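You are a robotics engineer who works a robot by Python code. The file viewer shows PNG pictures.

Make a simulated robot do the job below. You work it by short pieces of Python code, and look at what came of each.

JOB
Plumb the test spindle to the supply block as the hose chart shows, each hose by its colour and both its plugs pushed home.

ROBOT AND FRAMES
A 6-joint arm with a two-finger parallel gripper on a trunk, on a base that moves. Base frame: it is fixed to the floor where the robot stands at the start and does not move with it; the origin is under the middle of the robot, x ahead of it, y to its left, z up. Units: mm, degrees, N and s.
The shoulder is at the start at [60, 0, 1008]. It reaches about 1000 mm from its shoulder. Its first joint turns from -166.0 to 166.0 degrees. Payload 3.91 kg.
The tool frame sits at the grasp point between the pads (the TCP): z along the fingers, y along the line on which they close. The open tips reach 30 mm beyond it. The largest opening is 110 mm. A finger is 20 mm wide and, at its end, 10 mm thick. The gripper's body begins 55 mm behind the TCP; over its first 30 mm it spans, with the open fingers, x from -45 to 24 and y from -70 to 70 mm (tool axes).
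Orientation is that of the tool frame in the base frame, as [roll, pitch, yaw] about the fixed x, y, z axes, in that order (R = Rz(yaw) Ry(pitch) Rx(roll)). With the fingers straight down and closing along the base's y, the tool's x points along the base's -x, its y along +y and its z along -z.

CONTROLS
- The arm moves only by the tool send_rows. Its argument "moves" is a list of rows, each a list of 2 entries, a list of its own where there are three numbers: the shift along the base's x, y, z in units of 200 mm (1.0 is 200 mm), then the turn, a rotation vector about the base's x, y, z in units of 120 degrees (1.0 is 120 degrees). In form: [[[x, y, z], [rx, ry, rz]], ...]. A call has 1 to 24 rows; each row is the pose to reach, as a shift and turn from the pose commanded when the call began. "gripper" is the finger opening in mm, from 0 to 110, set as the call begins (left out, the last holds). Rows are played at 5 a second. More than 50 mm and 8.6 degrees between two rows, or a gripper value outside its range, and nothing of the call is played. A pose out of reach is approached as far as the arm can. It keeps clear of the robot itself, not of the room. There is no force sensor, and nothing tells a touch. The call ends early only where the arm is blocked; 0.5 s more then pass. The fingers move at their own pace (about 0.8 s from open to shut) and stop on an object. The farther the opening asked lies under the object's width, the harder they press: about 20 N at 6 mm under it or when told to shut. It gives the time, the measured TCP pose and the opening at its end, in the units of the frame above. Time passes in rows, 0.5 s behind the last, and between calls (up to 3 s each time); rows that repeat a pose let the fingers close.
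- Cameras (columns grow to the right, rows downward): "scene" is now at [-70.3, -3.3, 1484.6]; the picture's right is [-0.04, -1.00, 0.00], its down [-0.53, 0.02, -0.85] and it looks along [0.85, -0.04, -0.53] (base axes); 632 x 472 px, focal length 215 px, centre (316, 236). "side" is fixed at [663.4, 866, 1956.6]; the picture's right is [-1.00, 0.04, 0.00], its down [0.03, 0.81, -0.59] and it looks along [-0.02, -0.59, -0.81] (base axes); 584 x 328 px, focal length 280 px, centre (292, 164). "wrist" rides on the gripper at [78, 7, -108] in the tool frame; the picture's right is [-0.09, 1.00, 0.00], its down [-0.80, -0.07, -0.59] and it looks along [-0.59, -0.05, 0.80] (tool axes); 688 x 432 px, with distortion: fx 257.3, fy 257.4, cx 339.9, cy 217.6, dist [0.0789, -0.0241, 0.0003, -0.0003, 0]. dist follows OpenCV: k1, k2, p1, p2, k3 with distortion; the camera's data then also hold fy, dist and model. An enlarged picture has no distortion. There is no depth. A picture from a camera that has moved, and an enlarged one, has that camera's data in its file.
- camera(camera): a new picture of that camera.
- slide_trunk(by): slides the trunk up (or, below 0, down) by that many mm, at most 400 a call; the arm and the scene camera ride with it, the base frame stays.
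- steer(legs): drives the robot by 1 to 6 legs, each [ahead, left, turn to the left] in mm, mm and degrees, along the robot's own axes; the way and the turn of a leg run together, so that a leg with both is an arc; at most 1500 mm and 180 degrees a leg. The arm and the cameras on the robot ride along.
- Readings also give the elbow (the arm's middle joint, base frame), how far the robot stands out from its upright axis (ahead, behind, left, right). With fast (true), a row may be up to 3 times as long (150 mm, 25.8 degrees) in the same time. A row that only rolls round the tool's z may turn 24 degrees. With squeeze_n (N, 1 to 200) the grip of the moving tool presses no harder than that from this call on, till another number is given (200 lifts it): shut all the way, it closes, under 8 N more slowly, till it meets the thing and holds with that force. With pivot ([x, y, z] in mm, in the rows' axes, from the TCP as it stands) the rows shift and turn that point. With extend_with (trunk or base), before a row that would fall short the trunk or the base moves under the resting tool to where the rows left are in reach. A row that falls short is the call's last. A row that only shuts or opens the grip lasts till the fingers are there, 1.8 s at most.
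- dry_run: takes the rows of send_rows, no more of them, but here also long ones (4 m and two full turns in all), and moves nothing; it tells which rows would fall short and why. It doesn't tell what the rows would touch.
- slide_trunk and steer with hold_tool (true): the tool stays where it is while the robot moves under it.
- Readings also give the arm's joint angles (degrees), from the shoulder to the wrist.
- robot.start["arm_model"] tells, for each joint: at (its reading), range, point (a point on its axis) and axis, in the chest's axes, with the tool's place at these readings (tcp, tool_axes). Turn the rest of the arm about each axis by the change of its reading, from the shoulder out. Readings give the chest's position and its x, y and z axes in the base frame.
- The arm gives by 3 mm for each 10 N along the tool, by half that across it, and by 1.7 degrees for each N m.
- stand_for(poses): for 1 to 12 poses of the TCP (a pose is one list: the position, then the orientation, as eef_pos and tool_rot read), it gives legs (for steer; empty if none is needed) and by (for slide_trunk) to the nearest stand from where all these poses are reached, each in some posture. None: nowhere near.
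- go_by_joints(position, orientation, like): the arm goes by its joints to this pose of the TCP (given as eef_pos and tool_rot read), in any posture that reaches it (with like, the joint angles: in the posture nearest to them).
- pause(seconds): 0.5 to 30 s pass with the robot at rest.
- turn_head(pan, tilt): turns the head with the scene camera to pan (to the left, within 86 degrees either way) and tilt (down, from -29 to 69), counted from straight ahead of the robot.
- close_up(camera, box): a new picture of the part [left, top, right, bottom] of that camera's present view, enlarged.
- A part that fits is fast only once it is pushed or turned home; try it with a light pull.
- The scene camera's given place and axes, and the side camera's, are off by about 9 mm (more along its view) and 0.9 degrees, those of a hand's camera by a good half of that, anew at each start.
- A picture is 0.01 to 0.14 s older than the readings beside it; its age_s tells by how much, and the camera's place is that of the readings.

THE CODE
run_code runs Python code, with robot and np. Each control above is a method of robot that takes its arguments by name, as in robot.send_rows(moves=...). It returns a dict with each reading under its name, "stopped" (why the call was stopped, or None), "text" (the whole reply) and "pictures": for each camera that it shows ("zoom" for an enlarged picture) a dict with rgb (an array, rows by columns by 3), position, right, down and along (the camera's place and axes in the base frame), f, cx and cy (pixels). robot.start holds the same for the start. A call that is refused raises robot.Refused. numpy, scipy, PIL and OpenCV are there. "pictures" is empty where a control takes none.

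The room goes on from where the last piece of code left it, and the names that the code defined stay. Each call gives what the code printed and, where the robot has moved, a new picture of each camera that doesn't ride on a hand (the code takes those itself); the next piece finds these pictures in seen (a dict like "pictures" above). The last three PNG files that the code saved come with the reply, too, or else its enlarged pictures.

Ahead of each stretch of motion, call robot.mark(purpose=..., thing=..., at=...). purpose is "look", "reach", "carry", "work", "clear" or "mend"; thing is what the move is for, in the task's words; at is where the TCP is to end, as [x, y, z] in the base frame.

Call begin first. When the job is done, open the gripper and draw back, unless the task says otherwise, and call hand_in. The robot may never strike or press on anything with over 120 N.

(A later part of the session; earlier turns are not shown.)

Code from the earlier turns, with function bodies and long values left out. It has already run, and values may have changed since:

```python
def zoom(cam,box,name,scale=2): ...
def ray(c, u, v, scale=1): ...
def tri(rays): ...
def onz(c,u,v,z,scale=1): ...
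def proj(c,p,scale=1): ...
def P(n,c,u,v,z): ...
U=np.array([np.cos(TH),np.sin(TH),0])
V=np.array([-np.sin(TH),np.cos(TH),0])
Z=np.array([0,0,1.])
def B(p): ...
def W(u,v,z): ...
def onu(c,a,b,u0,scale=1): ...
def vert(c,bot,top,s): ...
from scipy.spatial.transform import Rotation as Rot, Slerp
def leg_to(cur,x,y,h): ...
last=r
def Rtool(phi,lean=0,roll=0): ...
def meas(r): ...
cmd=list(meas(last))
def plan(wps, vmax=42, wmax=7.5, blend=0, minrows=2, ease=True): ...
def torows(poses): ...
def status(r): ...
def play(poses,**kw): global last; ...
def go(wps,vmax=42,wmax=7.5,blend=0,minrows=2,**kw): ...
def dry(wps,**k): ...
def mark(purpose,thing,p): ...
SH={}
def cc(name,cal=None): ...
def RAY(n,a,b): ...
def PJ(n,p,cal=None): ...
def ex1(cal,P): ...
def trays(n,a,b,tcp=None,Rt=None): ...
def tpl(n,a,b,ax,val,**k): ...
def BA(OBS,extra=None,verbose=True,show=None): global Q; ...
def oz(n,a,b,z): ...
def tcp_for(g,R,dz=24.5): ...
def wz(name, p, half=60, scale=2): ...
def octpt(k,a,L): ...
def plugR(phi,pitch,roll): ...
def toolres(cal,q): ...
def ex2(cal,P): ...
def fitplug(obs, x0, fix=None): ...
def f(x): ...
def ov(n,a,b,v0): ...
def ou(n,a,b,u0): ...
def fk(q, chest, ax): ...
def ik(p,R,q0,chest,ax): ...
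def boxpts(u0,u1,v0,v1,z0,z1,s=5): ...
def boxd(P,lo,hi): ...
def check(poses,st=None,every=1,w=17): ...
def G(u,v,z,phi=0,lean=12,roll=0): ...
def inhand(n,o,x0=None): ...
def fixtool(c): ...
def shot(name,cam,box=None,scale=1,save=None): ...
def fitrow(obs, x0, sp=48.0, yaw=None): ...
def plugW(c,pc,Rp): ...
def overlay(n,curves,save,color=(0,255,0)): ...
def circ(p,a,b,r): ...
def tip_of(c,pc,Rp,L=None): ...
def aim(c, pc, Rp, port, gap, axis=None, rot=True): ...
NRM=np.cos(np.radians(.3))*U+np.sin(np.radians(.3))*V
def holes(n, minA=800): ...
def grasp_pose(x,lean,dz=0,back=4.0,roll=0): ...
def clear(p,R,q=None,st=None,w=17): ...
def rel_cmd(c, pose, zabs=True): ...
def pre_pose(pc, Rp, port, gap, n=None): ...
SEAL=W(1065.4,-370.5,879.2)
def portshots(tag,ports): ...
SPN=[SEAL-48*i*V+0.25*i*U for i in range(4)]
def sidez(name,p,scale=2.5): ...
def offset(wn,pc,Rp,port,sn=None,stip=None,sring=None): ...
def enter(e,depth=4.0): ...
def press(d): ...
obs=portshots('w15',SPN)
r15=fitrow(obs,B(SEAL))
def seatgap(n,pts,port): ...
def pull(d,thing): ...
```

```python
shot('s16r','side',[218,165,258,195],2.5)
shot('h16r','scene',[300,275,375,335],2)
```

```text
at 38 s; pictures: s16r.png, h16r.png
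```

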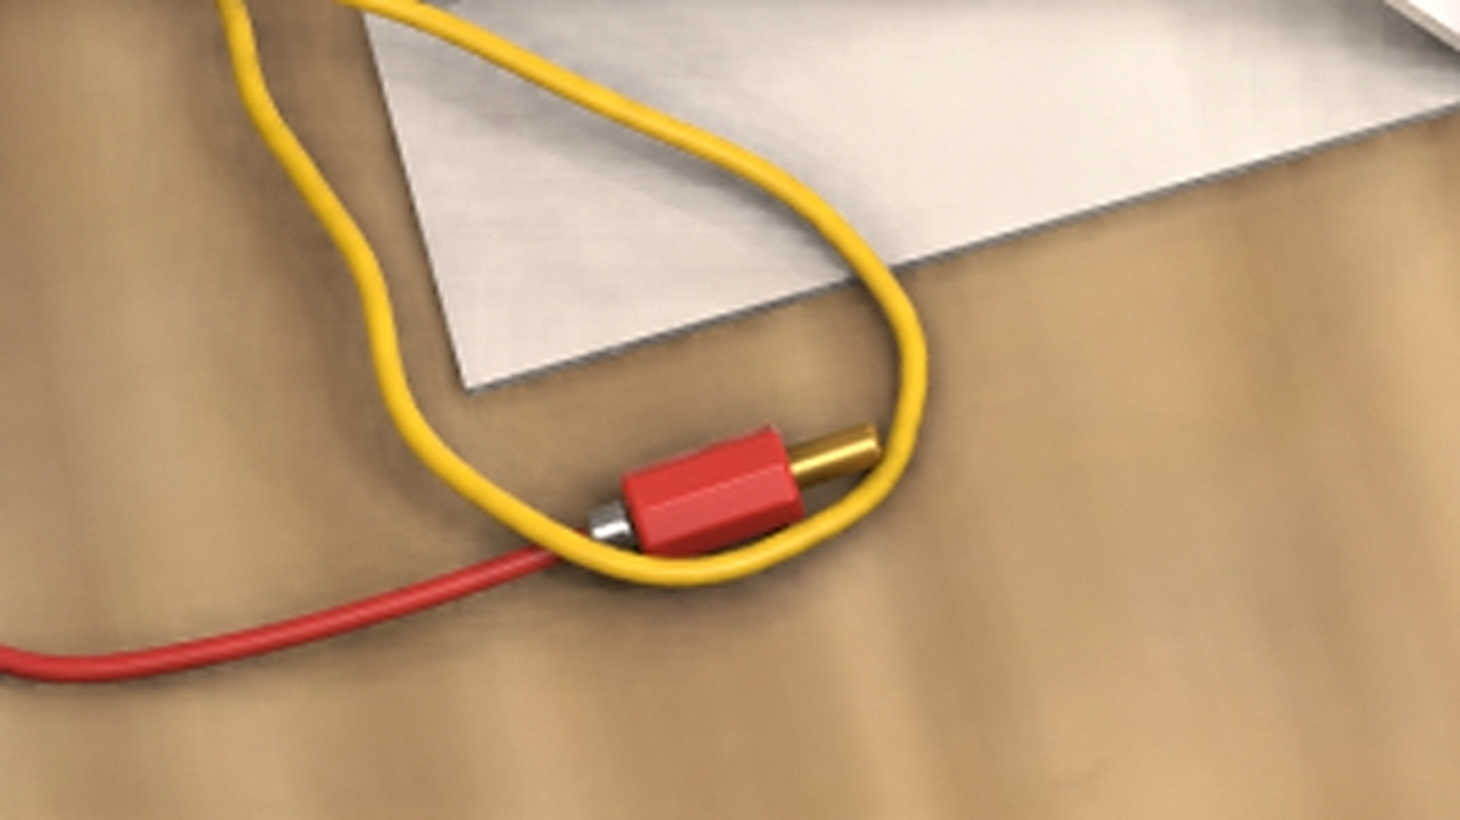

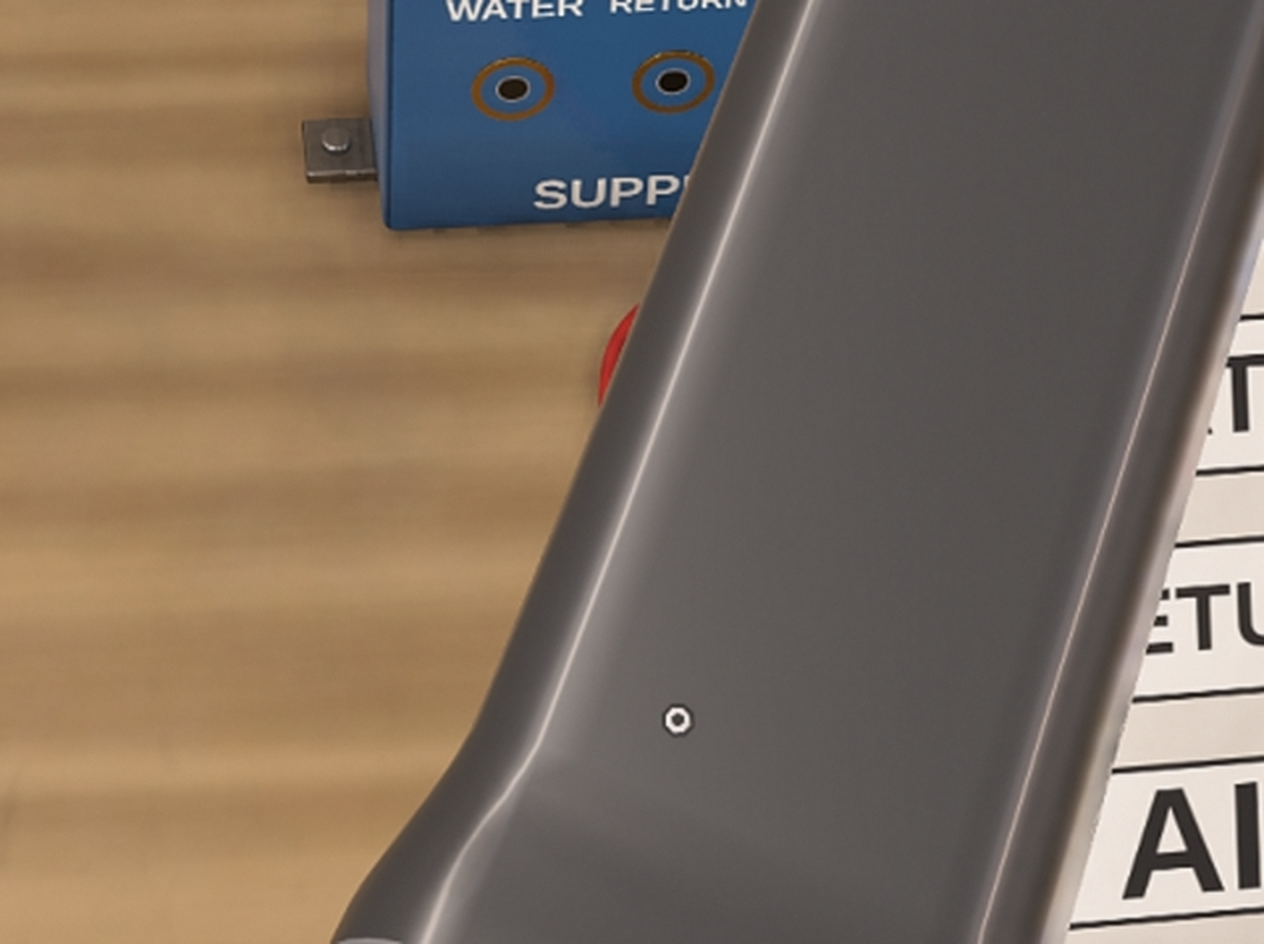

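```python
a=oz('s16r',714,492,828.3);b=oz('s16r',877,442,828.3);c_=oz('s16r',590,530,828.3)
print('red L',B(a),B(b),B(c_),np.degrees(np.arctan2(*(B(b-c_)[[1,0]]))))
def stand(u,v,q=None):
    return {'chest position':W(u,v,1117.6),'chest axes':[U,V,Z],'joint angles':q or [0,65,0,60,0,50,0]}
print(B(np.array(last['chest position'])))
for v in (-380,-430):
    st=stand(392,v);print('stand',v)
    for nm,pose,j6 in [('rL',G(904,-103,828.5,185,12,-6),-140),('rL',G(904,-103,828.5,185,12,6),-140),('rL0',G(904,-103,828.5,185,12,0),-140),('rR',G(1004,-626,828.5,-90,2),70),('pL',G(723,32,828.5,90,12),-40),('bL',G(700,108,828.5,90,9),-40),
        ('WATER',G(1026,-70,879,0,9),0),('RETURN',G(1026,-118,879,0,9),0),('AIR',G(1026,-166,879,0,12),0),('AIRh',G(1046,-166,879,0,12),0),('IN',G(1026,-418,879,0,5),0),('INh',G(1047,-418,879,0,5),0),('CLAMP',G(1026,-466,879,0,5),0),('OUT',G(1026,-514,879,0,2),0),('pR',G(731,-480,828.5,-90,5),70)]:
        print(nm,clear(*pose,q=[0,65,0,60,0,50,j6],st=st,w=26))
```

```text
red L [899.2 -94.7 828.3] [870.2 -96.1 828.3] [921.  -93.6 828.3] -177.13286479300317
[ 394.2   43.1 1117.5]
stand -380
rL (array([ -33.7,   62.7,    0. ,   73.6,   13.8,   52.4, -161.2]), 0.0, {'chart': ('fore', 4.7), 'blk': ('cam', 29.8)})
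rL (array([ -37.9,   64.4,    0. ,   71.3,    1.8,   57.6, -147.6]), 0.0, {'chart': ('fore', 16.6), 'blk': ('cam', 32.5)})
rL0 (array([ -35.9,   63.4,    0. ,   72.6,    7.5,   54.6, -154. ]), 0.0, {'chart': ('fore', 7.6), 'blk': ('cam', 32.4)})
rR (array([17.1, 65.2,  0. , 68.5, -2.7, 45.7, 74.8]), 0.0, {'chart': ('fore', 18.2), 'blk': ('cam', 43.8)})
pL (array([-61.3,  55.8,   0. ,  94. ,  16.5,  20.5, -43.7]), 0.0, {'chart': ('cam', 83.8), 'blk': ('rail', 285.7)})
bL (array([-68.5,  59.2,   0. ,  84.3,   6.9,  28.4, -27.3]), 0.0, {'chart': ('cam', 153.2), 'blk': ('rail', 324.2)})
WATER (array([-36. ,  62.4,   0. ,  65.3,  -7.5,  45.2,  41. ]), 0.0, {'chart': ('fore', 49.7), 'blk': ('fing', 28.7)})
RETURN (array([-32.3,  60.3,   0. ,  70.3,  -7.2,  42. ,  37.3]), 0.0, {'chart': ('fore', 33.2), 'blk': ('fing', 28.7)})
AIR (array([-28.7,  57.9,   0. ,  77.3, -10.2,  34.7,  36.6]), 0.0, {'chart': ('fore', 4.7), 'blk': ('box', 27.7)})
AIRh (array([-27.8,  59.5,   0. ,  73.3,  -9.3,  37. ,  34.7]), 0.0, {'chart': ('fore', 16.9), 'blk': ('box', 8.3)})
IN (array([-2.9, 56.2,  0. , 78.4, -0.4, 40.4,  3.2]), 0.0, {'chart': ('cam', 34.4), 'blk': ('fing', 29.8)})
INh (array([-2.8, 57.9,  0. , 74.1, -0.4, 42.9,  3.1]), 0.0, {'chart': ('cam', 52.6), 'blk': ('fing', 8.8)})
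CLAMP (array([ 2.1, 56.6,  0. , 77.3,  0.2, 41.1, -2.3]), 0.0, {'chart': ('cam', 23.5), 'blk': ('fing', 29.8)})
OUT (array([ 6.8, 58.3,  0. , 72.9,  0.3, 46.8, -7. ]), 0.0, {'chart': ('cam', 34.7), 'blk': ('fing', 29.9)})
pR (array([  6.5,  51.6,   0. , 126.4, -26.2,   4.2, 109.7]), 14.4, {'chart': ('fing', 2.8), 'blk': ('rail', 278.0)})
stand -430
rL (array([ -37.7,   64.5,    0. ,   68.4,   14. ,   54.9, -156.8]), 0.0, {'chart': ('fore', 1.7), 'blk': ('cam', 29.8)})
rL (array([ -41.6,   66.7,    0. ,   65.1,    2.7,   61.4, -144.3]), 0.0, {'chart': ('fore', 9.2), 'blk': ('cam', 32.5)})
rL0 (array([ -39.8,   65.4,    0. ,   67. ,    8. ,   57.7, -150.1]), 0.0, {'chart': ('fore', 2.3), 'blk': ('cam', 32.4)})
rR (array([12.3, 63.7,  0. , 72.4, -2.9, 43.4, 79.7]), 0.0, {'chart': ('fore', 18.4), 'blk': ('cam', 43.8)})
pL (array([-64.2,  58. ,   0. ,  87.2,  12.5,  24.4, -36.7]), 0.0, {'chart': ('cam', 83.8), 'blk': ('rail', 285.7)})
bL (array([-70.4,  62.2,   0. ,  75.8,   5.4,  33.7, -23.8]), 0.0, {'chart': ('cam', 153.2), 'blk': ('rail', 324.2)})
WATER (array([-39.6,  65.1,   0. ,  59. ,  -7.6,  49.2,  44.2]), 0.0, {'chart': ('fore', 42.0), 'blk': ('fing', 28.7)})
RETURN (array([-36.2,  62.5,   0. ,  65.1,  -7.5,  45.4,  41.1]), 0.0, {'chart': ('fore', 26.4), 'blk': ('fing', 28.7)})
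AIR (array([-33. ,  59.7,   0. ,  73. , -10.7,  37.7,  40.9]), 0.0, {'chart': ('fore', 0.6), 'blk': ('box', 27.7)})
AIRh (array([-32. ,  61.3,   0. ,  69. ,  -9.9,  40. ,  39. ]), 0.0, {'chart': ('fore', 12.3), 'blk': ('box', 8.3)})
IN (array([-8.1, 56.1,  0. , 78.8, -1.1, 40.1,  8.9]), 0.0, {'chart': ('cam', 34.4), 'blk': ('fing', 29.8)})
INh (array([-7.8, 57.9,  0. , 74.4, -1. , 42.7,  8.5]), 0.0, {'chart': ('cam', 52.6), 'blk': ('fing', 8.8)})
CLAMP (array([-3.1, 56.2,  0. , 78.5, -0.5, 40.3,  3.4]), 0.0, {'chart': ('cam', 23.5), 'blk': ('fing', 29.8)})
OUT (array([ 1.8, 57.5,  0. , 74.9,  0.1, 45.6, -1.9]), 0.0, {'chart': ('cam', 34.7), 'blk': ('fing', 29.9)})
pR (array([ -3.7,  51.7,   0. , 127.3, -22.3,   3.8, 116.2]), 15.3, {'chart': ('fing', 2.8), 'blk': ('rail', 278.0)})
at 38 s; pictures: none, as the robot has not moved
```

```python
cases=[('rL',G(903,-94.5,828.5,183,12,5),-150),('rR',G(1004,-626,828.5,-90,2),70),('pL',G(723,32,828.5,90,10),-40),('bL',G(700,108,828.5,90,8),-40),
        ('RETURN',G(1026,-118,879,0,12),0),('AIR',G(1026,-166,879,0,10),0),('CLAMP',G(1026,-466,879,0,4),0),('OUT',G(1047,-514,879,0,2),0),('pR',G(725,-480,828.5,-90,4),70)]
for v in (-140,-200,-240,-290):
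    st=stand(392,v);print('stand',v)
    for nm,pose,j6 in cases:
        az=-np.degrees(np.arctan2(pose[0]@V-v,pose[0]@U-452))
        q,e,o=clear(*pose,q=[az,60,0,75,0,40,j6],st=st,w=26);print(' ',nm,q,e,o['chart'])
```

```text
stand -140
  rL [ -15.3   58.9    0.    88.3   -3.2   45.6 -164.7] 0.0 ('flange', 36.0)
  rR [35.7 79.5  0.  33.4 -1.8 65.9 55. ] 0.0 ('fore', -8.6)
  pL [-35.   50.6   0.  115.1  43.9  11.8 -97.8] 0.0 ('cam', 87.7)
  bL [-51.3  51.1   0.  113.1  27.8  10.7 -65.9] 0.0 ('cam', 155.6)
  RETURN [-9.6 54.5  0.  84.7 -4.2 29.  13. ] 0.0 ('cam', 37.5)
  AIR [-4.3 54.9  0.  82.7 -1.4 32.4  5.4] 0.0 ('cam', 36.7)
  CLAMP [ 24.5  64.5   0.   58.    2.   53.9 -25.6] 0.0 ('cam', 26.4)
  OUT [ 27.1  70.2   0.   44.8   1.   63.1 -27.5] 0.0 ('fore', 52.9)
  pR [ 41.1  54.3   0.  103.7  -9.1  19.5  57.4] 0.0 ('fing', 8.8)
stand -200
  rL [ -21.7   59.6    0.    85.8   -1.1   47.6 -159.9] 0.0 ('flange', 36.0)
  rR [31.7 74.3  0.  45.6 -2.  59.  59.3] 0.0 ('fore', 1.5)
  pL [-44.7  51.1   0.  111.5  34.7  12.5 -79. ] 0.0 ('cam', 87.7)
  bL [-57.8  52.2   0.  107.9  18.   13.8 -49.5] 0.0 ('cam', 155.6)
  RETURN [-15.9  55.    0.   84.   -6.7  29.7  21.4] 0.0 ('cam', 37.5)
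  AIR [-10.7  54.9   0.   82.9  -3.5  32.3  13.5] 0.0 ('fore', 34.8)
  CLAMP [ 19.4  61.6   0.   64.7   1.7  49.9 -20.5] 0.0 ('cam', 26.4)
  OUT [ 22.5  66.6   0.   53.2   0.9  58.3 -22.9] 0.0 ('cam', 53.5)
  pR [ 34.4  53.    0.  112.1 -14.8  13.1  69.9] 0.0 ('fing', 8.8)
stand -240
  rL [ -25.8   60.3    0.    83.4    0.1   49.3 -156.7] 0.0 ('flange', 36.0)
  rR [28.8 71.7  0.  52.1 -2.2 55.2 62.4] 0.0 ('fore', 6.0)
  pL [-49.9  51.8   0.  108.5  28.3  13.6 -67.3] 0.0 ('cam', 87.7)
  bL [-61.   53.3   0.  103.5  13.5  16.6 -41.7] 0.0 ('cam', 155.6)
  RETURN [-20.   55.6   0.   82.7  -8.1  30.7  26.6] 0.0 ('cam', 37.5)
  AIR [-14.9  55.3   0.   82.3  -4.8  32.8  18.7] 0.0 ('fore', 29.3)
  CLAMP [ 15.8  60.1   0.   68.3   1.4  47.7 -16.7] 0.0 ('cam', 26.4)
  OUT [ 19.2  64.6   0.   57.8   0.8  55.7 -19.6] 0.0 ('cam', 53.5)
  pR [ 29.7  52.5   0.  118.2 -25.8   8.   85.7] 0.0 ('fing', 8.8)
stand -290
  rL [ -30.6   61.4    0.    79.7    1.5   51.8 -152.9] 0.0 ('fore', 31.0)
  rR [24.9 68.9  0.  59.  -2.3 51.3 66.6] 0.0 ('fore', 10.8)
  pL [-55.2  52.9   0.  104.   21.1  15.9 -54.8] 0.0 ('cam', 87.7)
  bL [-64.3  55.    0.   97.2   9.7  20.8 -34.6] 0.0 ('cam', 155.6)
  RETURN [-24.9  56.7   0.   80.2  -9.4  32.6  32.3] 0.0 ('fore', 37.0)
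  AIR [-20.   56.    0.   80.7  -6.2  34.   24.8] 0.0 ('fore', 22.8)
  CLAMP [ 11.1  58.6   0.   72.    1.   45.4 -11.8] 0.0 ('cam', 26.4)
  OUT [ 14.9  62.6   0.   62.5   0.6  52.9 -15.2] 0.0 ('cam', 53.5)
  pR [ 23.7  52.1   0.  123.5 -35.9   4.6 102.1] 5.2 ('fing', 8.8)
at 38 s; pictures: none, as the robot has not moved
```

```python
def release(thing,w=27,back=1.8):
    mark('clear',thing,cmd[0]+45*Z)
    play([(cmd[0]+NRM*back,cmd[1])]*2,gripper=w)
up=G(1030,-366,925,0,0)
print(clear(*up,w=27),clear(*up,st=stand(392,-180),w=27))
release('yellow hose, right plug')
go([G(1045,-369.4,900,0,0),up],vmax=20,blend=0.5)
mark('reach','red hose, left plug',G(903,-94.5,828.5,183,12,5)[0])
r=robot.steer(legs=[[0,-225,0]],hold_tool=True);print(r['text']);last=r
print(B(np.array(r['chest position'])),B(meas(r)[0]-cmd[0]))
cmd[:]=meas(r)
```

```text
(array([ 29.8,  67.8,   0. ,  41.6,  -0. ,  70.4, -30. ]), 0.0, {'chart': ('cam', 22.6), 'blk': ('fing', 26.0)}) (array([ 11.6,  56.4,   0. ,  67.1,  -0. ,  56.5, -11.6]), 0.0, {'chart': ('cam', 22.6), 'blk': ('fing', 26.0)})
t 39.2 stopped None B [1048.  -371.4  905.9] err(B) [ 0.5 -2.  -0.5] roterr [-0.1  0.2 -0.2] grip 26.6 J [29.4, 73.8, 0.0, 36.4, 0.1, 69.2, -29.9] trunk [-533.0, 7.0]
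t 40.6 stopped None B [1029.5 -367.2  951.9] err(B) [-0.5 -1.2 -0.1] roterr [-0.  -0.   0.1] grip 26.6 J [29.8, 68.4, 0.0, 40.6, -0.1, 71.0, -30.2] trunk [-533.0, 7.0]
time_s: 45.9
eef_pos: [1091.5, -74.3, 952.7]
tool_rot: [-180.0, 0.0, -164.1]
gripper_width: 26.6
joint angles: [11.3, 56.3, 0.0, 66.9, -0.1, 56.9, -11.7]
elbow: [813.9, -29.8, 1394.0]
trunk travel left (down, up): [-532.0, 8.0]
robot x, y, heading: [425.8, -68.3, 15.5]
stands out: [705.0, 280.0, 280.0, 280.0]
chest position: [427.4, -69.9, 1117.5]
chest axes: [[0.9636, 0.2673, -0.0017], [-0.2673, 0.9636, 0.0006], [0.0018, -0.0001, 1.0]]
head pan, tilt: [-2.4, 32.1]
[ 392.2 -183.6 1117.5] [ 0.  -2.7  0.7]
at 46 s; pictures: scene, side
```

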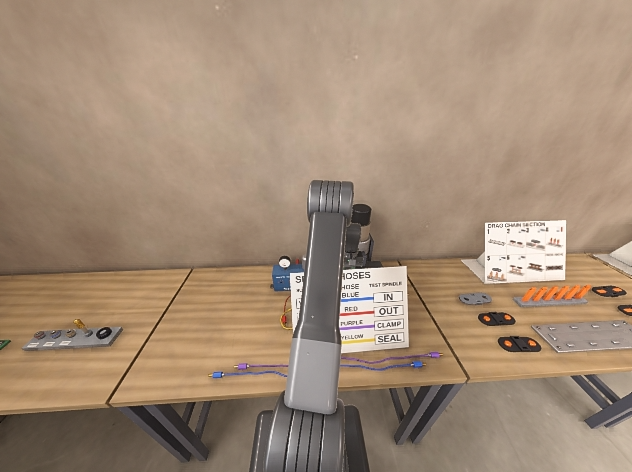

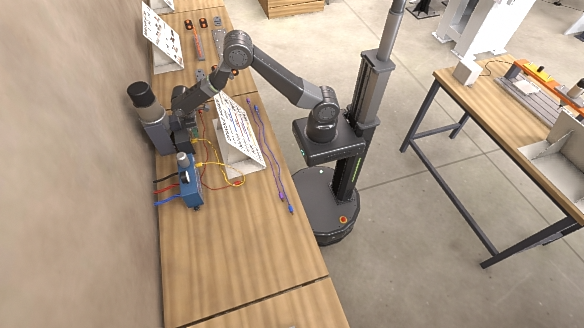

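```python
cmd[:]=[up[0]+W(0,-0.8,0.2),up[1]]
wp=[G(1012,-230,925,40,2),G(985,-110,920,100,6,2),G(930,-90,905,155,12,5),G(903,-94,885,183,14,5)]
ps=plan(wp,vmax=32,wmax=8.4,blend=1.5);check(ps,w=27)
for i in range(1,len(ps)): assert np.degrees(Rot.from_matrix(ps[i][1]@ps[i-1][1].T).magnitude())<8.6
print(clear(*G(903,-94.5,828.5,183,14,5),q=[-20,60,0,85,0,47,-160],w=22))
print(robot.dry_run(moves=torows(ps[:24]))['text'])
```

```text
24 rows; worst {'chart': ('cam', 15.3, 3), 'blk': ('rail', 17.2, 7)} end {'chart': ('flange', 29.4), 'blk': ('cam', 42.5)} J [ -20.1   53.3    0.    85.8   -0.9   55.7 -162. ]
(array([ -20.1,   59.9,    0. ,   85. ,   -1. ,   49.8, -161.9]), 0.0, {'chart': ('fore', 42.4), 'blk': ('cam', 26.3)})
would fall short: row 23, 24 (row 23: joint 6 at its end (1 is at the shoulder); short by 3.0 mm and 29.0 degrees; another posture of the arm reaches the last pose; with extend_with the robot looks for a place from which the rows are in reach)
at 46 s; pictures: scene, side
```

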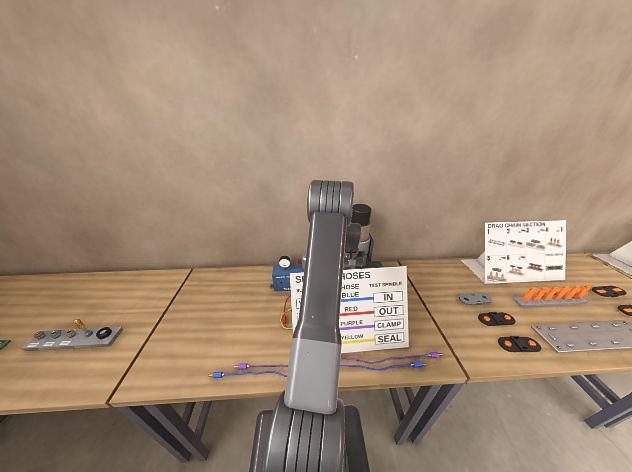

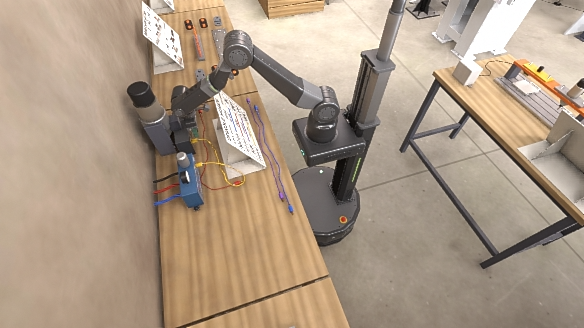

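```python
def torows(poses):
    rows=[];prev=np.zeros(3)
    for p,R in poses:
        w=np.degrees(Rot.from_matrix(R@cmd[1].T).as_rotvec());n=np.linalg.norm(w)
        if n>90:
            w2=w*(n-360)/n
            if np.linalg.norm(w2-prev)<np.linalg.norm(w-prev): w=w2
        prev=w;rows.append([[float(x) for x in (p-cmd[0])/200],[float(x) for x in w/120]])
    return rows
wp=[G(1018,-250,925,40,1),G(990,-110,920,100,6,2),G(930,-90,905,155,12,5),G(903,-94,885,183,14,5)]
ps=plan(wp,vmax=32,wmax=8.4,blend=1.5);check(ps,w=27)
print(torows(ps)[-3:])
print(robot.dry_run(moves=torows(ps[:24]))['text'])
```

```text
24 rows; worst {'chart': ('cam', 18.6, 3), 'blk': ('rail', 10.8, 8)} end {'chart': ('flange', 29.4), 'blk': ('cam', 42.5)} J [ -20.1   53.3    0.    85.8   -0.9   55.7 -162. ]
[[[-0.9175774093876703, 1.1732167540122744, -0.1755469155111905], [0.15044146042809756, 0.10110813181319092, 1.4398427851034996]], [[-0.9458214307451942, 1.1639605655746916, -0.19806316123690465], [0.15547031317819124, 0.11360357331511801, 1.490302433601158]], [[-0.9551607871407487, 1.1608998525979977, -0.20550853315687448], [0.1571273936372787, 0.11786685276871205, 1.506966897928137]]]
every row is in reach
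at 46 s; pictures: scene, side
```

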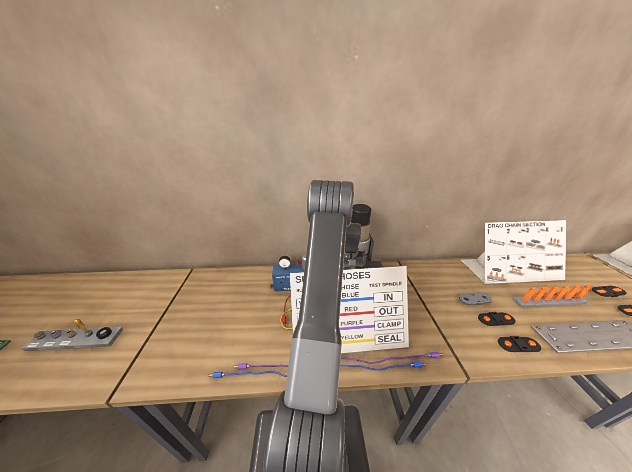

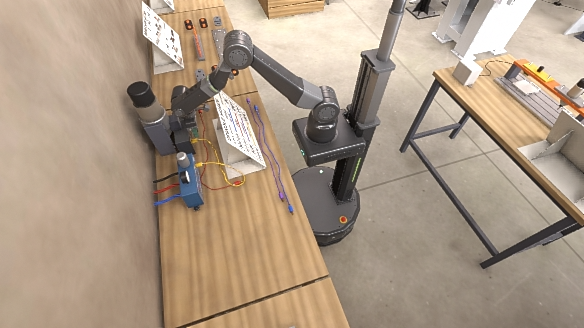

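```python
wp=[G(1016,-280,935,40,0),G(988,-115,935,100,6,2),G(930,-90,910,155,12,5),G(903,-94,885,183,14,5)]
ps=plan(wp,vmax=32,wmax=8.4,blend=1.5);check(ps,w=27)
play(ps,gripper=22)
wz('w17',W(899,-95,828.3),60)
shot('s17','side',[195,150,275,205],2.5)
```

```text
24 rows; worst {'chart': ('cam', 14.8, 3), 'blk': ('rail', 21.7, 8)} end {'chart': ('flange', 29.4), 'blk': ('cam', 42.5)} J [ -20.1   53.3    0.    85.8   -0.9   55.7 -162. ]
t 51.7 stopped None B [909.3 -93.6 911.9] err(B) [-0.1 -2.2  0.8] roterr [0.  0.1 0.3] grip 21.7 J [-19.6, 53.3, 0.0, 85.8, -0.9, 55.7, -162.8] trunk [-532.0, 8.0]
at 52 s; pictures: scene, side, tmp.png, w17.png, s17.png
```

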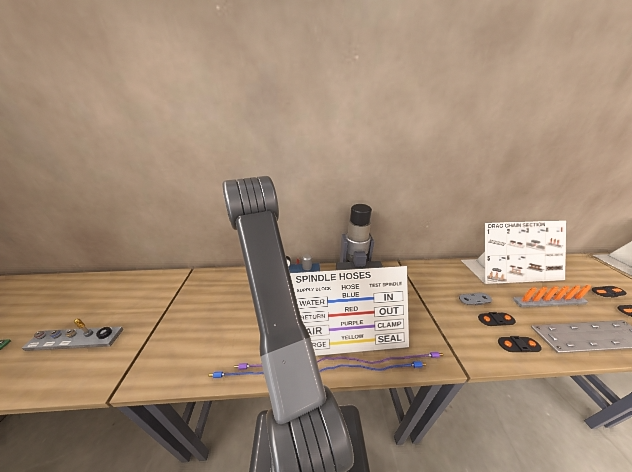

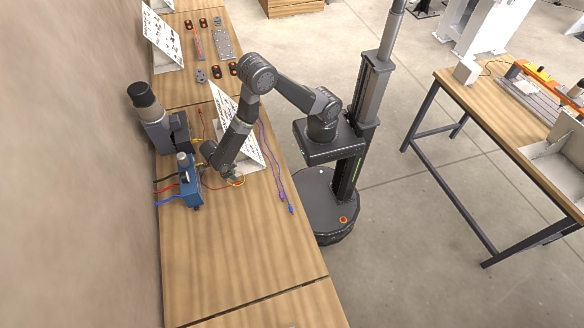

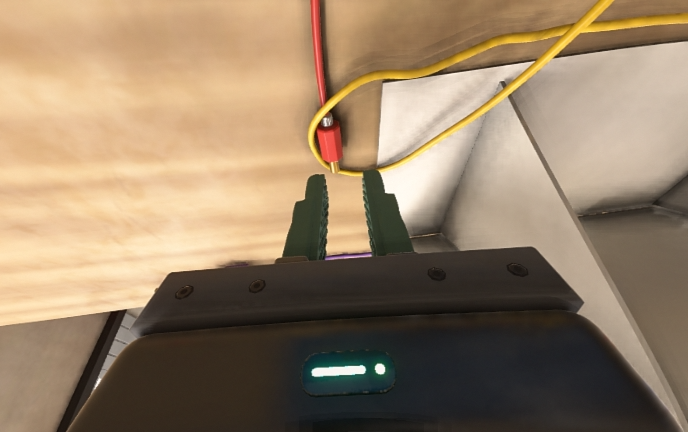

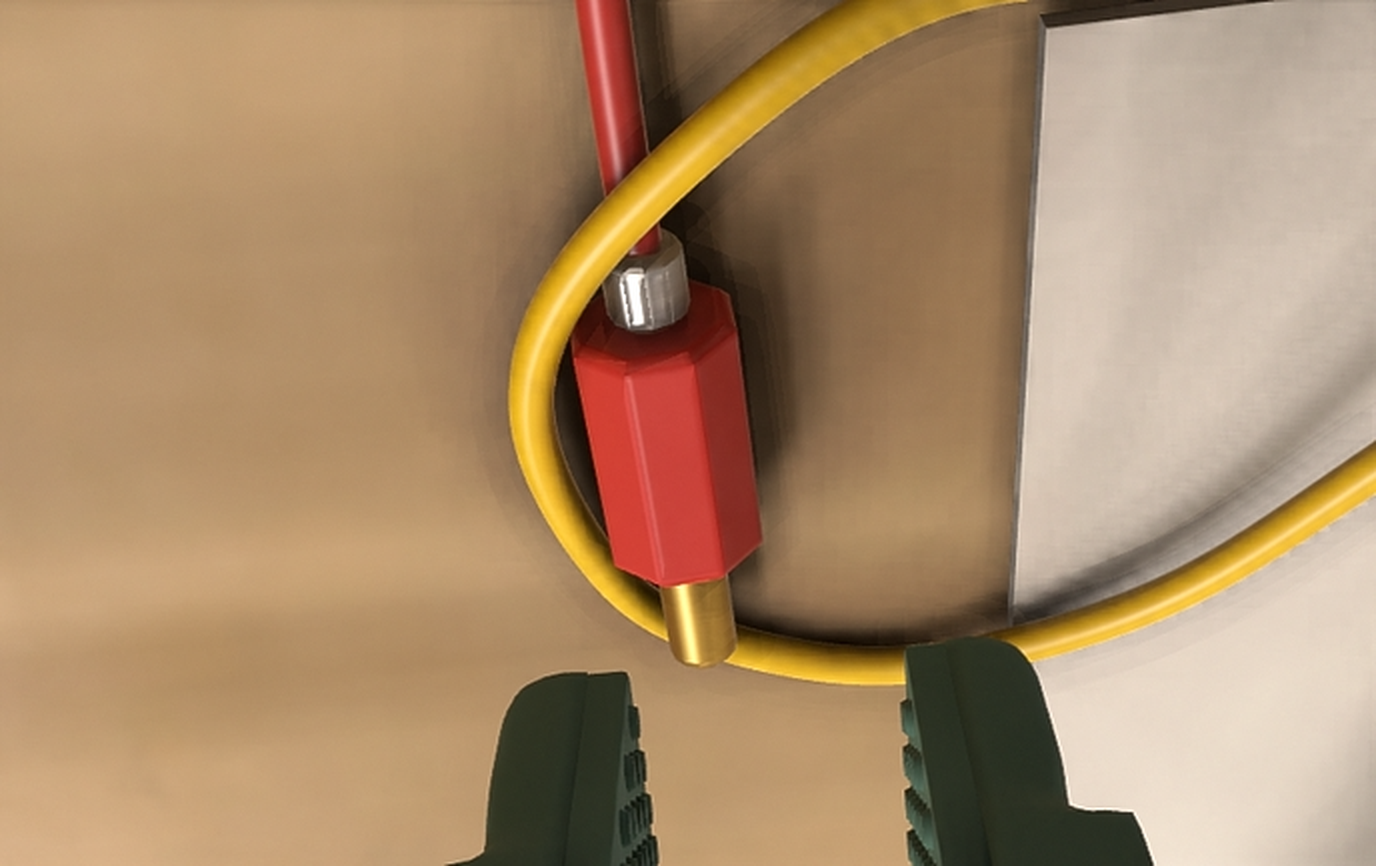

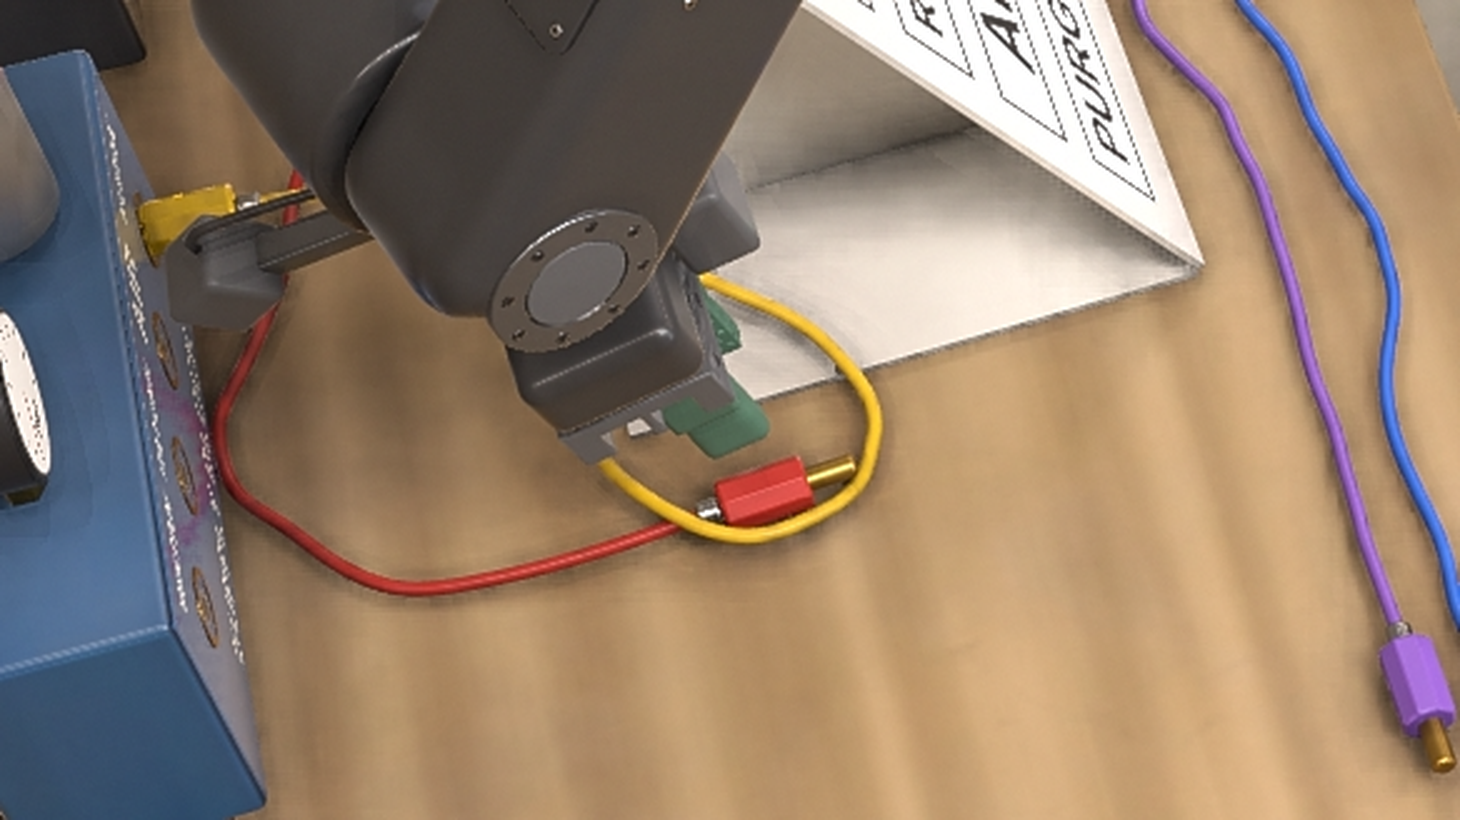

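```python
o17=dict(rtl=(626,377),rtr=(695,367),ftl=(662,587),ftr=(724,578),rul=(574,361),rur=(737,333),ful=(615,567),fur=(762,540),rlr=(730,293))
x,e=fitplug([('w17',o17)],[899,-95,828,183,0,0]);print(x,e)
xr,e=fitplug([('w17',o17)],[899,-95,828,183,0,0],fix={2:(828.3+(SH['w17']['tcp']-cmd[0])[2],5)});print(xr,e,B(SH['w17']['tcp']-cmd[0]))
Pp=W(*xr[:3]);RP=plugR(xr[3],0,0)
offs=PJ('s16r',Pp)-np.array([714,492]);print(offs)
side_curve=np.array([(400,410),(450,465),(520,517),(580,552),(640,570),(700,570),(760,555),(820,525),(870,490),(905,440),(915,370)],float)+offs
from scipy.interpolate import splprep,splev
tck,_=splprep(side_curve.T,s=0);sc=np.array(splev(np.linspace(0,1,400),tck)).T
for a,b in [(760,90),(650,195),(580,268),(540,340),(532,410),(548,490),(590,565),(645,618),(760,655)]:
    o,d=RAY('w17',a,b);best=None
    for tt in np.linspace(170,260,400):
        p=o+d*tt;dd=np.linalg.norm(sc-PJ('s16r',p),axis=1).min()
        if 818<p[2]<860 and (best is None or dd<best[0]): best=(dd,p)
    print((a,b),'plug frame (x to tip, y, z above axis)',RP.T@(best[1]-Pp),round(best[0],1))
```

```text
[898.5 -93.  829.4 184.2  -1.6  -0.6] 1.004601271798569
[898.3 -93.  829.2 184.2  -1.5  -0.5] 0.982761313094582 [-0.6 -3.   0.8]
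[6.2 3.9]
(760, 90) plug frame (x to tip, y, z above axis) [-38.8  12.4   9.1] 0.3
(650, 195) plug frame (x to tip, y, z above axis) [-36.8   1.5  19.9] 0.3
(580, 268) plug frame (x to tip, y, z above axis) [-17.4  -6.2  -5.1] 0.3
(540, 340) plug frame (x to tip, y, z above axis) [-12.4 -11.4  -1.5] 0.4
(532, 410) plug frame (x to tip, y, z above axis) [ -4.8 -13.7  -1.4] 0.4
(548, 490) plug frame (x to tip, y, z above axis) [  5.5 -13.9  -1.8] 0.2
(590, 565) plug frame (x to tip, y, z above axis) [ 16.9 -11.2  -2.6] 0.3
(645, 618) plug frame (x to tip, y, z above axis) [26.8 -6.2 -4. ] 0.5
(760, 655) plug frame (x to tip, y, z above axis) [36.9  6.8 -6.1] 0.1
at 52 s; pictures: none, as the robot has not moved
```

```python
xg=xr.copy();xg[2]=828.4+0.3
t=rel_cmd(SH['w17'],grasp_pose(xg,11,back=3.5,roll=1.5));print(B(t[0]),clear(*t,w=22))
mid=(t[0]+W(0,0,22),t[1]);ps=plan([mid,t],vmax=14,blend=0.5);check(ps,w=22)
```

```text
[907.4 -88.7 855.2] (array([ -19.6,   58.6,    0. ,   87. ,    1.9,   45.3, -166.3]), 0.0, {'chart': ('flange', 26.7), 'blk': ('cam', 36.9)})
7 rows; worst {'chart': ('flange', 23.7, 3), 'blk': ('cam', 36.9, 6)} end {'chart': ('flange', 26.7), 'blk': ('cam', 36.9)} J [ -19.6   58.6    0.    87.     1.9   45.3 -166.3]
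at 52 s; pictures: none, as the robot has not moved
```

```python
mark('reach','red hose, left plug',t[0])
play(ps)
shot('w18a','wrist',[275,145,419,235],2)
shot('s18','side',[218,165,258,195],2)
```

```text
t 53.5 stopped None B [908.2 -91.8 856.7] err(B) [ 0.8 -3.1  1.5] roterr [ 0.1  0.1 -0.1] grip 21.8 J [-18.9, 58.5, 0.0, 87.0, 2.1, 45.5, -166.9] trunk [-532.0, 8.0]
at 53 s; pictures: scene, side, w18a.png, s18.png
```

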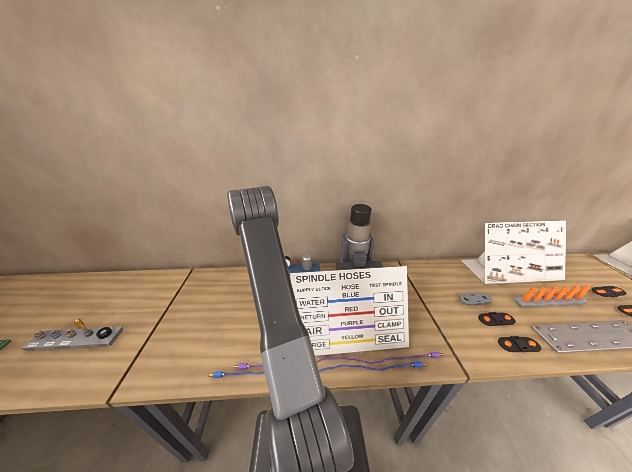

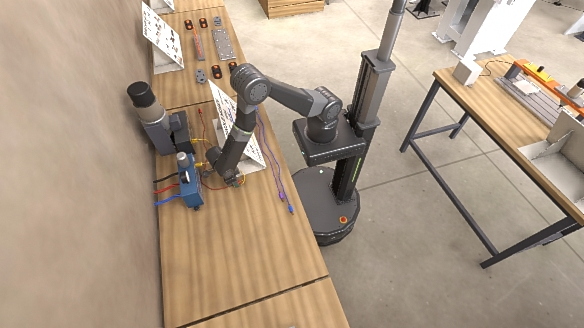

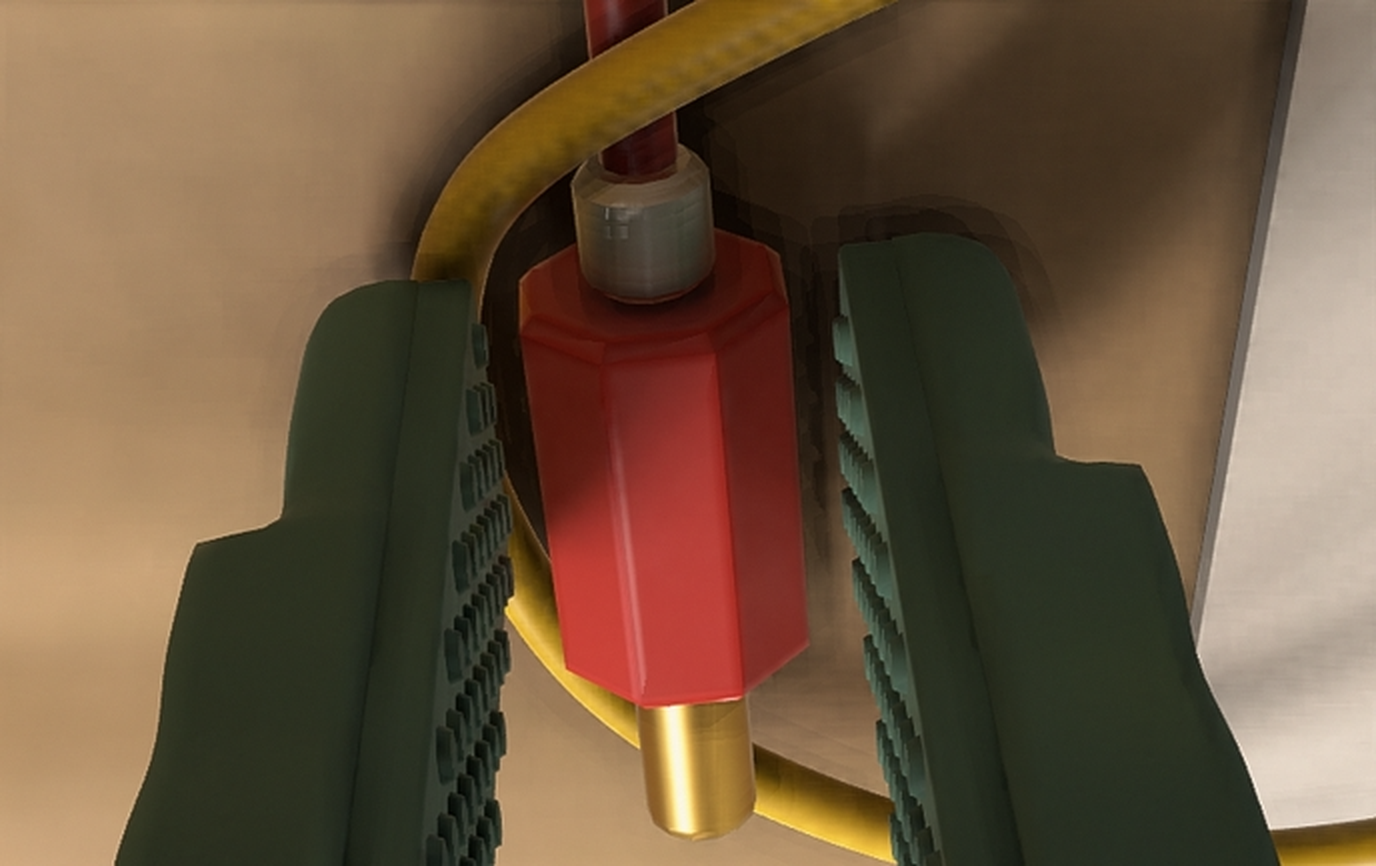

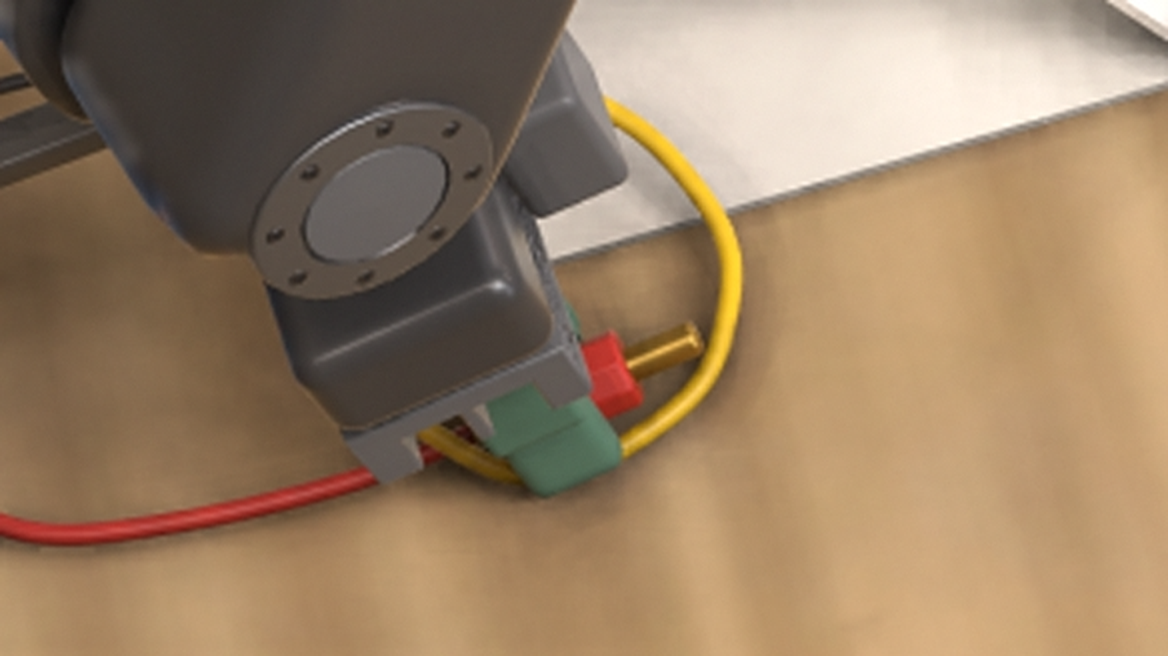

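```python
o18=dict(rtl=(603,368),rtr=(716,357),ftl=(640,707),ftr=(744,697),rul=(520,333),rur=(790,307),ful=(566,668),fur=(809,645),rll=(520,278),rlr=(779,254))
pc,Rp=inhand('w18a',o18)
x,e=fitplug([('w18a',o18)],xr);print(x,e,B(SH['w18a']['tcp']-cmd[0]))
```

```text
centre [-3.84, -0.13, 26.79] angles [2.78, 0.08, 1.46] axis [-0.999, -0.001, 0.048] rms 0.76
[898.  -93.1 831.2 183.9   8.3  -0.2] 0.727754488168123 [-0.5 -3.3  1.5]
at 53 s; pictures: none, as the robot has not moved
```

```python
piv=cmd[0]+cmd[1]@np.array([9,0,30.])
dR=Rot.from_rotvec(cmd[1][:,1]*np.radians(-6)).as_matrix()
R2=dR@cmd[1];print('lean now',np.degrees(np.arcsin(-R2[2,0])))
tdir=-cmd[1][:,0]*np.array([1,1,0]);tdir/=np.linalg.norm(tdir)
p2=piv+dR@(cmd[0]-piv)-0.7*tdir-0.3*Z
print(clear(p2,R2,w=22))
go([(p2,R2)],vmax=5,wmax=3.5,minrows=2)
play([tuple(cmd)]*2,gripper=0)
shot('w19a','wrist',[275,145,419,235],2)
```

```text
lean now 16.99399743108518
(array([ -18.8,   60.8,    0. ,   82. ,    3.4,   54.1, -167.8]), 0.0, {'chart': ('fore', 36.8), 'blk': ('cam', 17.5)})
t 54.5 stopped None B [911.7 -92.  856.3] err(B) [ 0.3 -3.6  1.3] roterr [ 0.5 -0.2  0.2] grip 21.9 J [-18.2, 60.5, 0.0, 82.2, 3.5, 54.0, -168.8] trunk [-532.0, 8.0]
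t 55.5 stopped None B [911.8 -92.3 856.2] err(B) [ 0.4 -3.9  1.2] roterr [0.4 0.1 0.2] grip 15.8 J [-18.2, 60.6, 0.0, 82.1, 3.5, 54.1, -168.9] trunk [-532.0, 8.0]
at 56 s; pictures: scene, side, w19a.png
```

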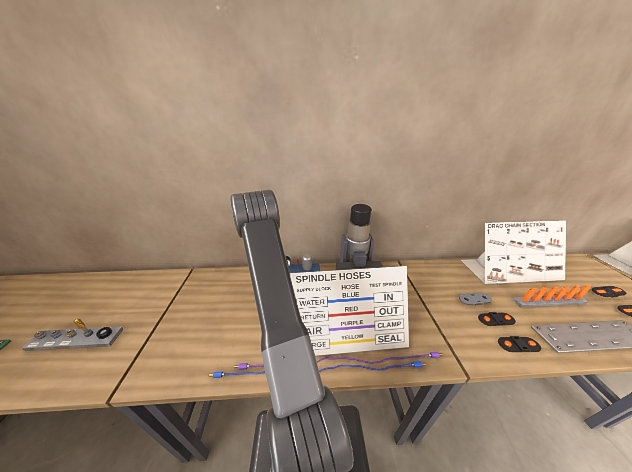

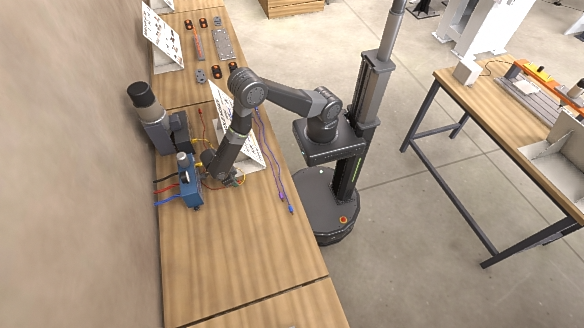

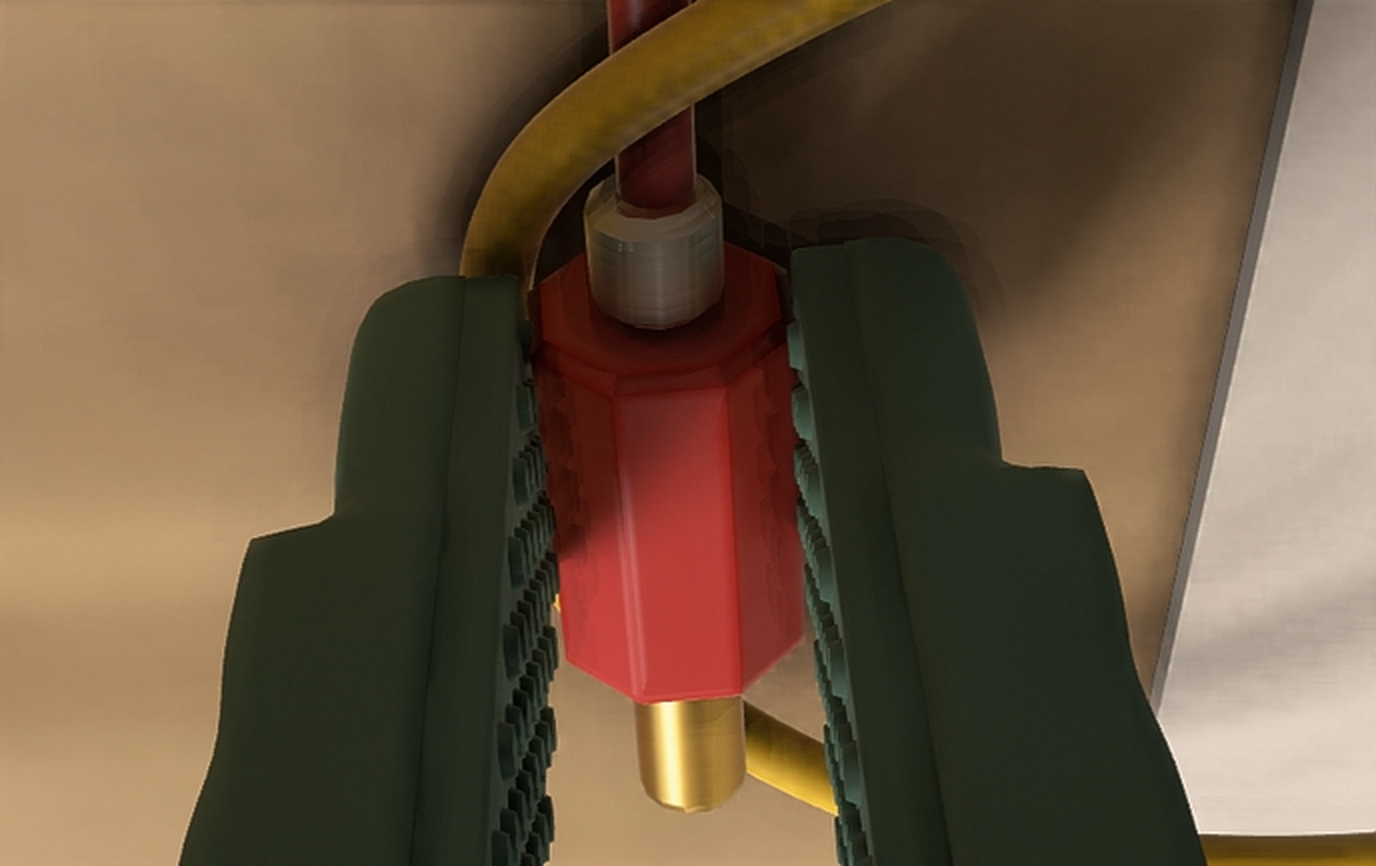

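```python
o19=dict(rtl=(613,396),rtr=(727,386),ftl=(638,703),ftr=(742,694),rul=(533,356),ful=(565,660),fur=(806,640),rll=(533,293))
pc,Rp=inhand('w19a',o19)
cmd[0]=cmd[0]+W(0,-3.3,0)
SUP=[W(1064.3+0.27*i,-70.6-48*i,879.2) for i in range(4)]
t=pre_pose(pc,Rp,SUP[1],7);print(B(t[0]))
print(clear(t[0]+NRM*22.8,t[1],q=[-15,55,0,85,0,35,15]))
wp=[G(908,-88,868,180,16,1),G(945,-85,900,115,10),G(1000,-100,895,45,9),t]
ps=plan(wp,vmax=25,wmax=8.4,blend=1.3);check(ps)
print(robot.dry_run(moves=torows(ps[:24]))['text'])
```

```text
centre [-5.88, 0.02, 29.44] angles [8.06, 1.39, 1.46] axis [-0.99, -0.024, 0.14] rms 1.64
[1017.5 -118.1  907.5]
(array([-13.7,  56.9,   0. ,  76.9,  -3. ,  38.3,  15.3]), 0.0, {'chart': ('cam', 54.8), 'blk': ('box', 9.9)})
25 rows; worst {'chart': ('cam', 22.8, 19), 'blk': ('cam', 21.3, 0)} end {'chart': ('cam', 35.7), 'blk': ('box', 32.5)} J [-14.2  55.    0.   81.5  -3.3  35.6  16.2]
every row is in reach
at 56 s; pictures: scene, side
```

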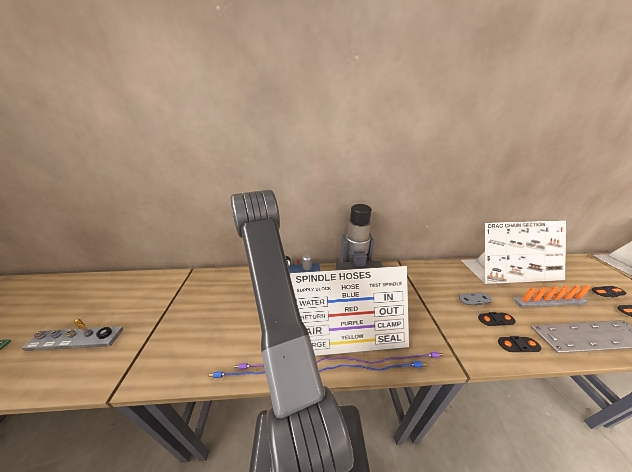

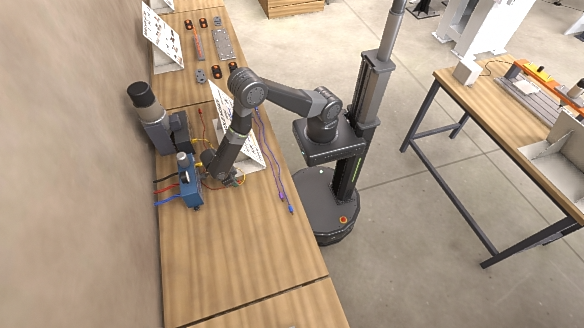

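```python
mark('carry','red hose, left plug to RETURN',t[0]+NRM*22.8)
go(wp[:2],vmax=22,wmax=8.2,blend=1.0)
shot('w20F','wrist')
shot('s20','side',[180,135,270,205],2.5)
shot('w20a','wrist',[275,145,419,235],2)
```

```text
t 58.4 stopped None B [947.6 -89.2 925.7] err(B) [ 0.6  0.1 -0.9] roterr [-0.2 -0.1  0. ] grip 15.5 J [-14.4, 50.6, 0.0, 84.1, 13.0, 47.9, -109.9] trunk [-532.0, 8.0]
at 59 s; pictures: scene, side, w20F.png, s20.png, w20a.png
```

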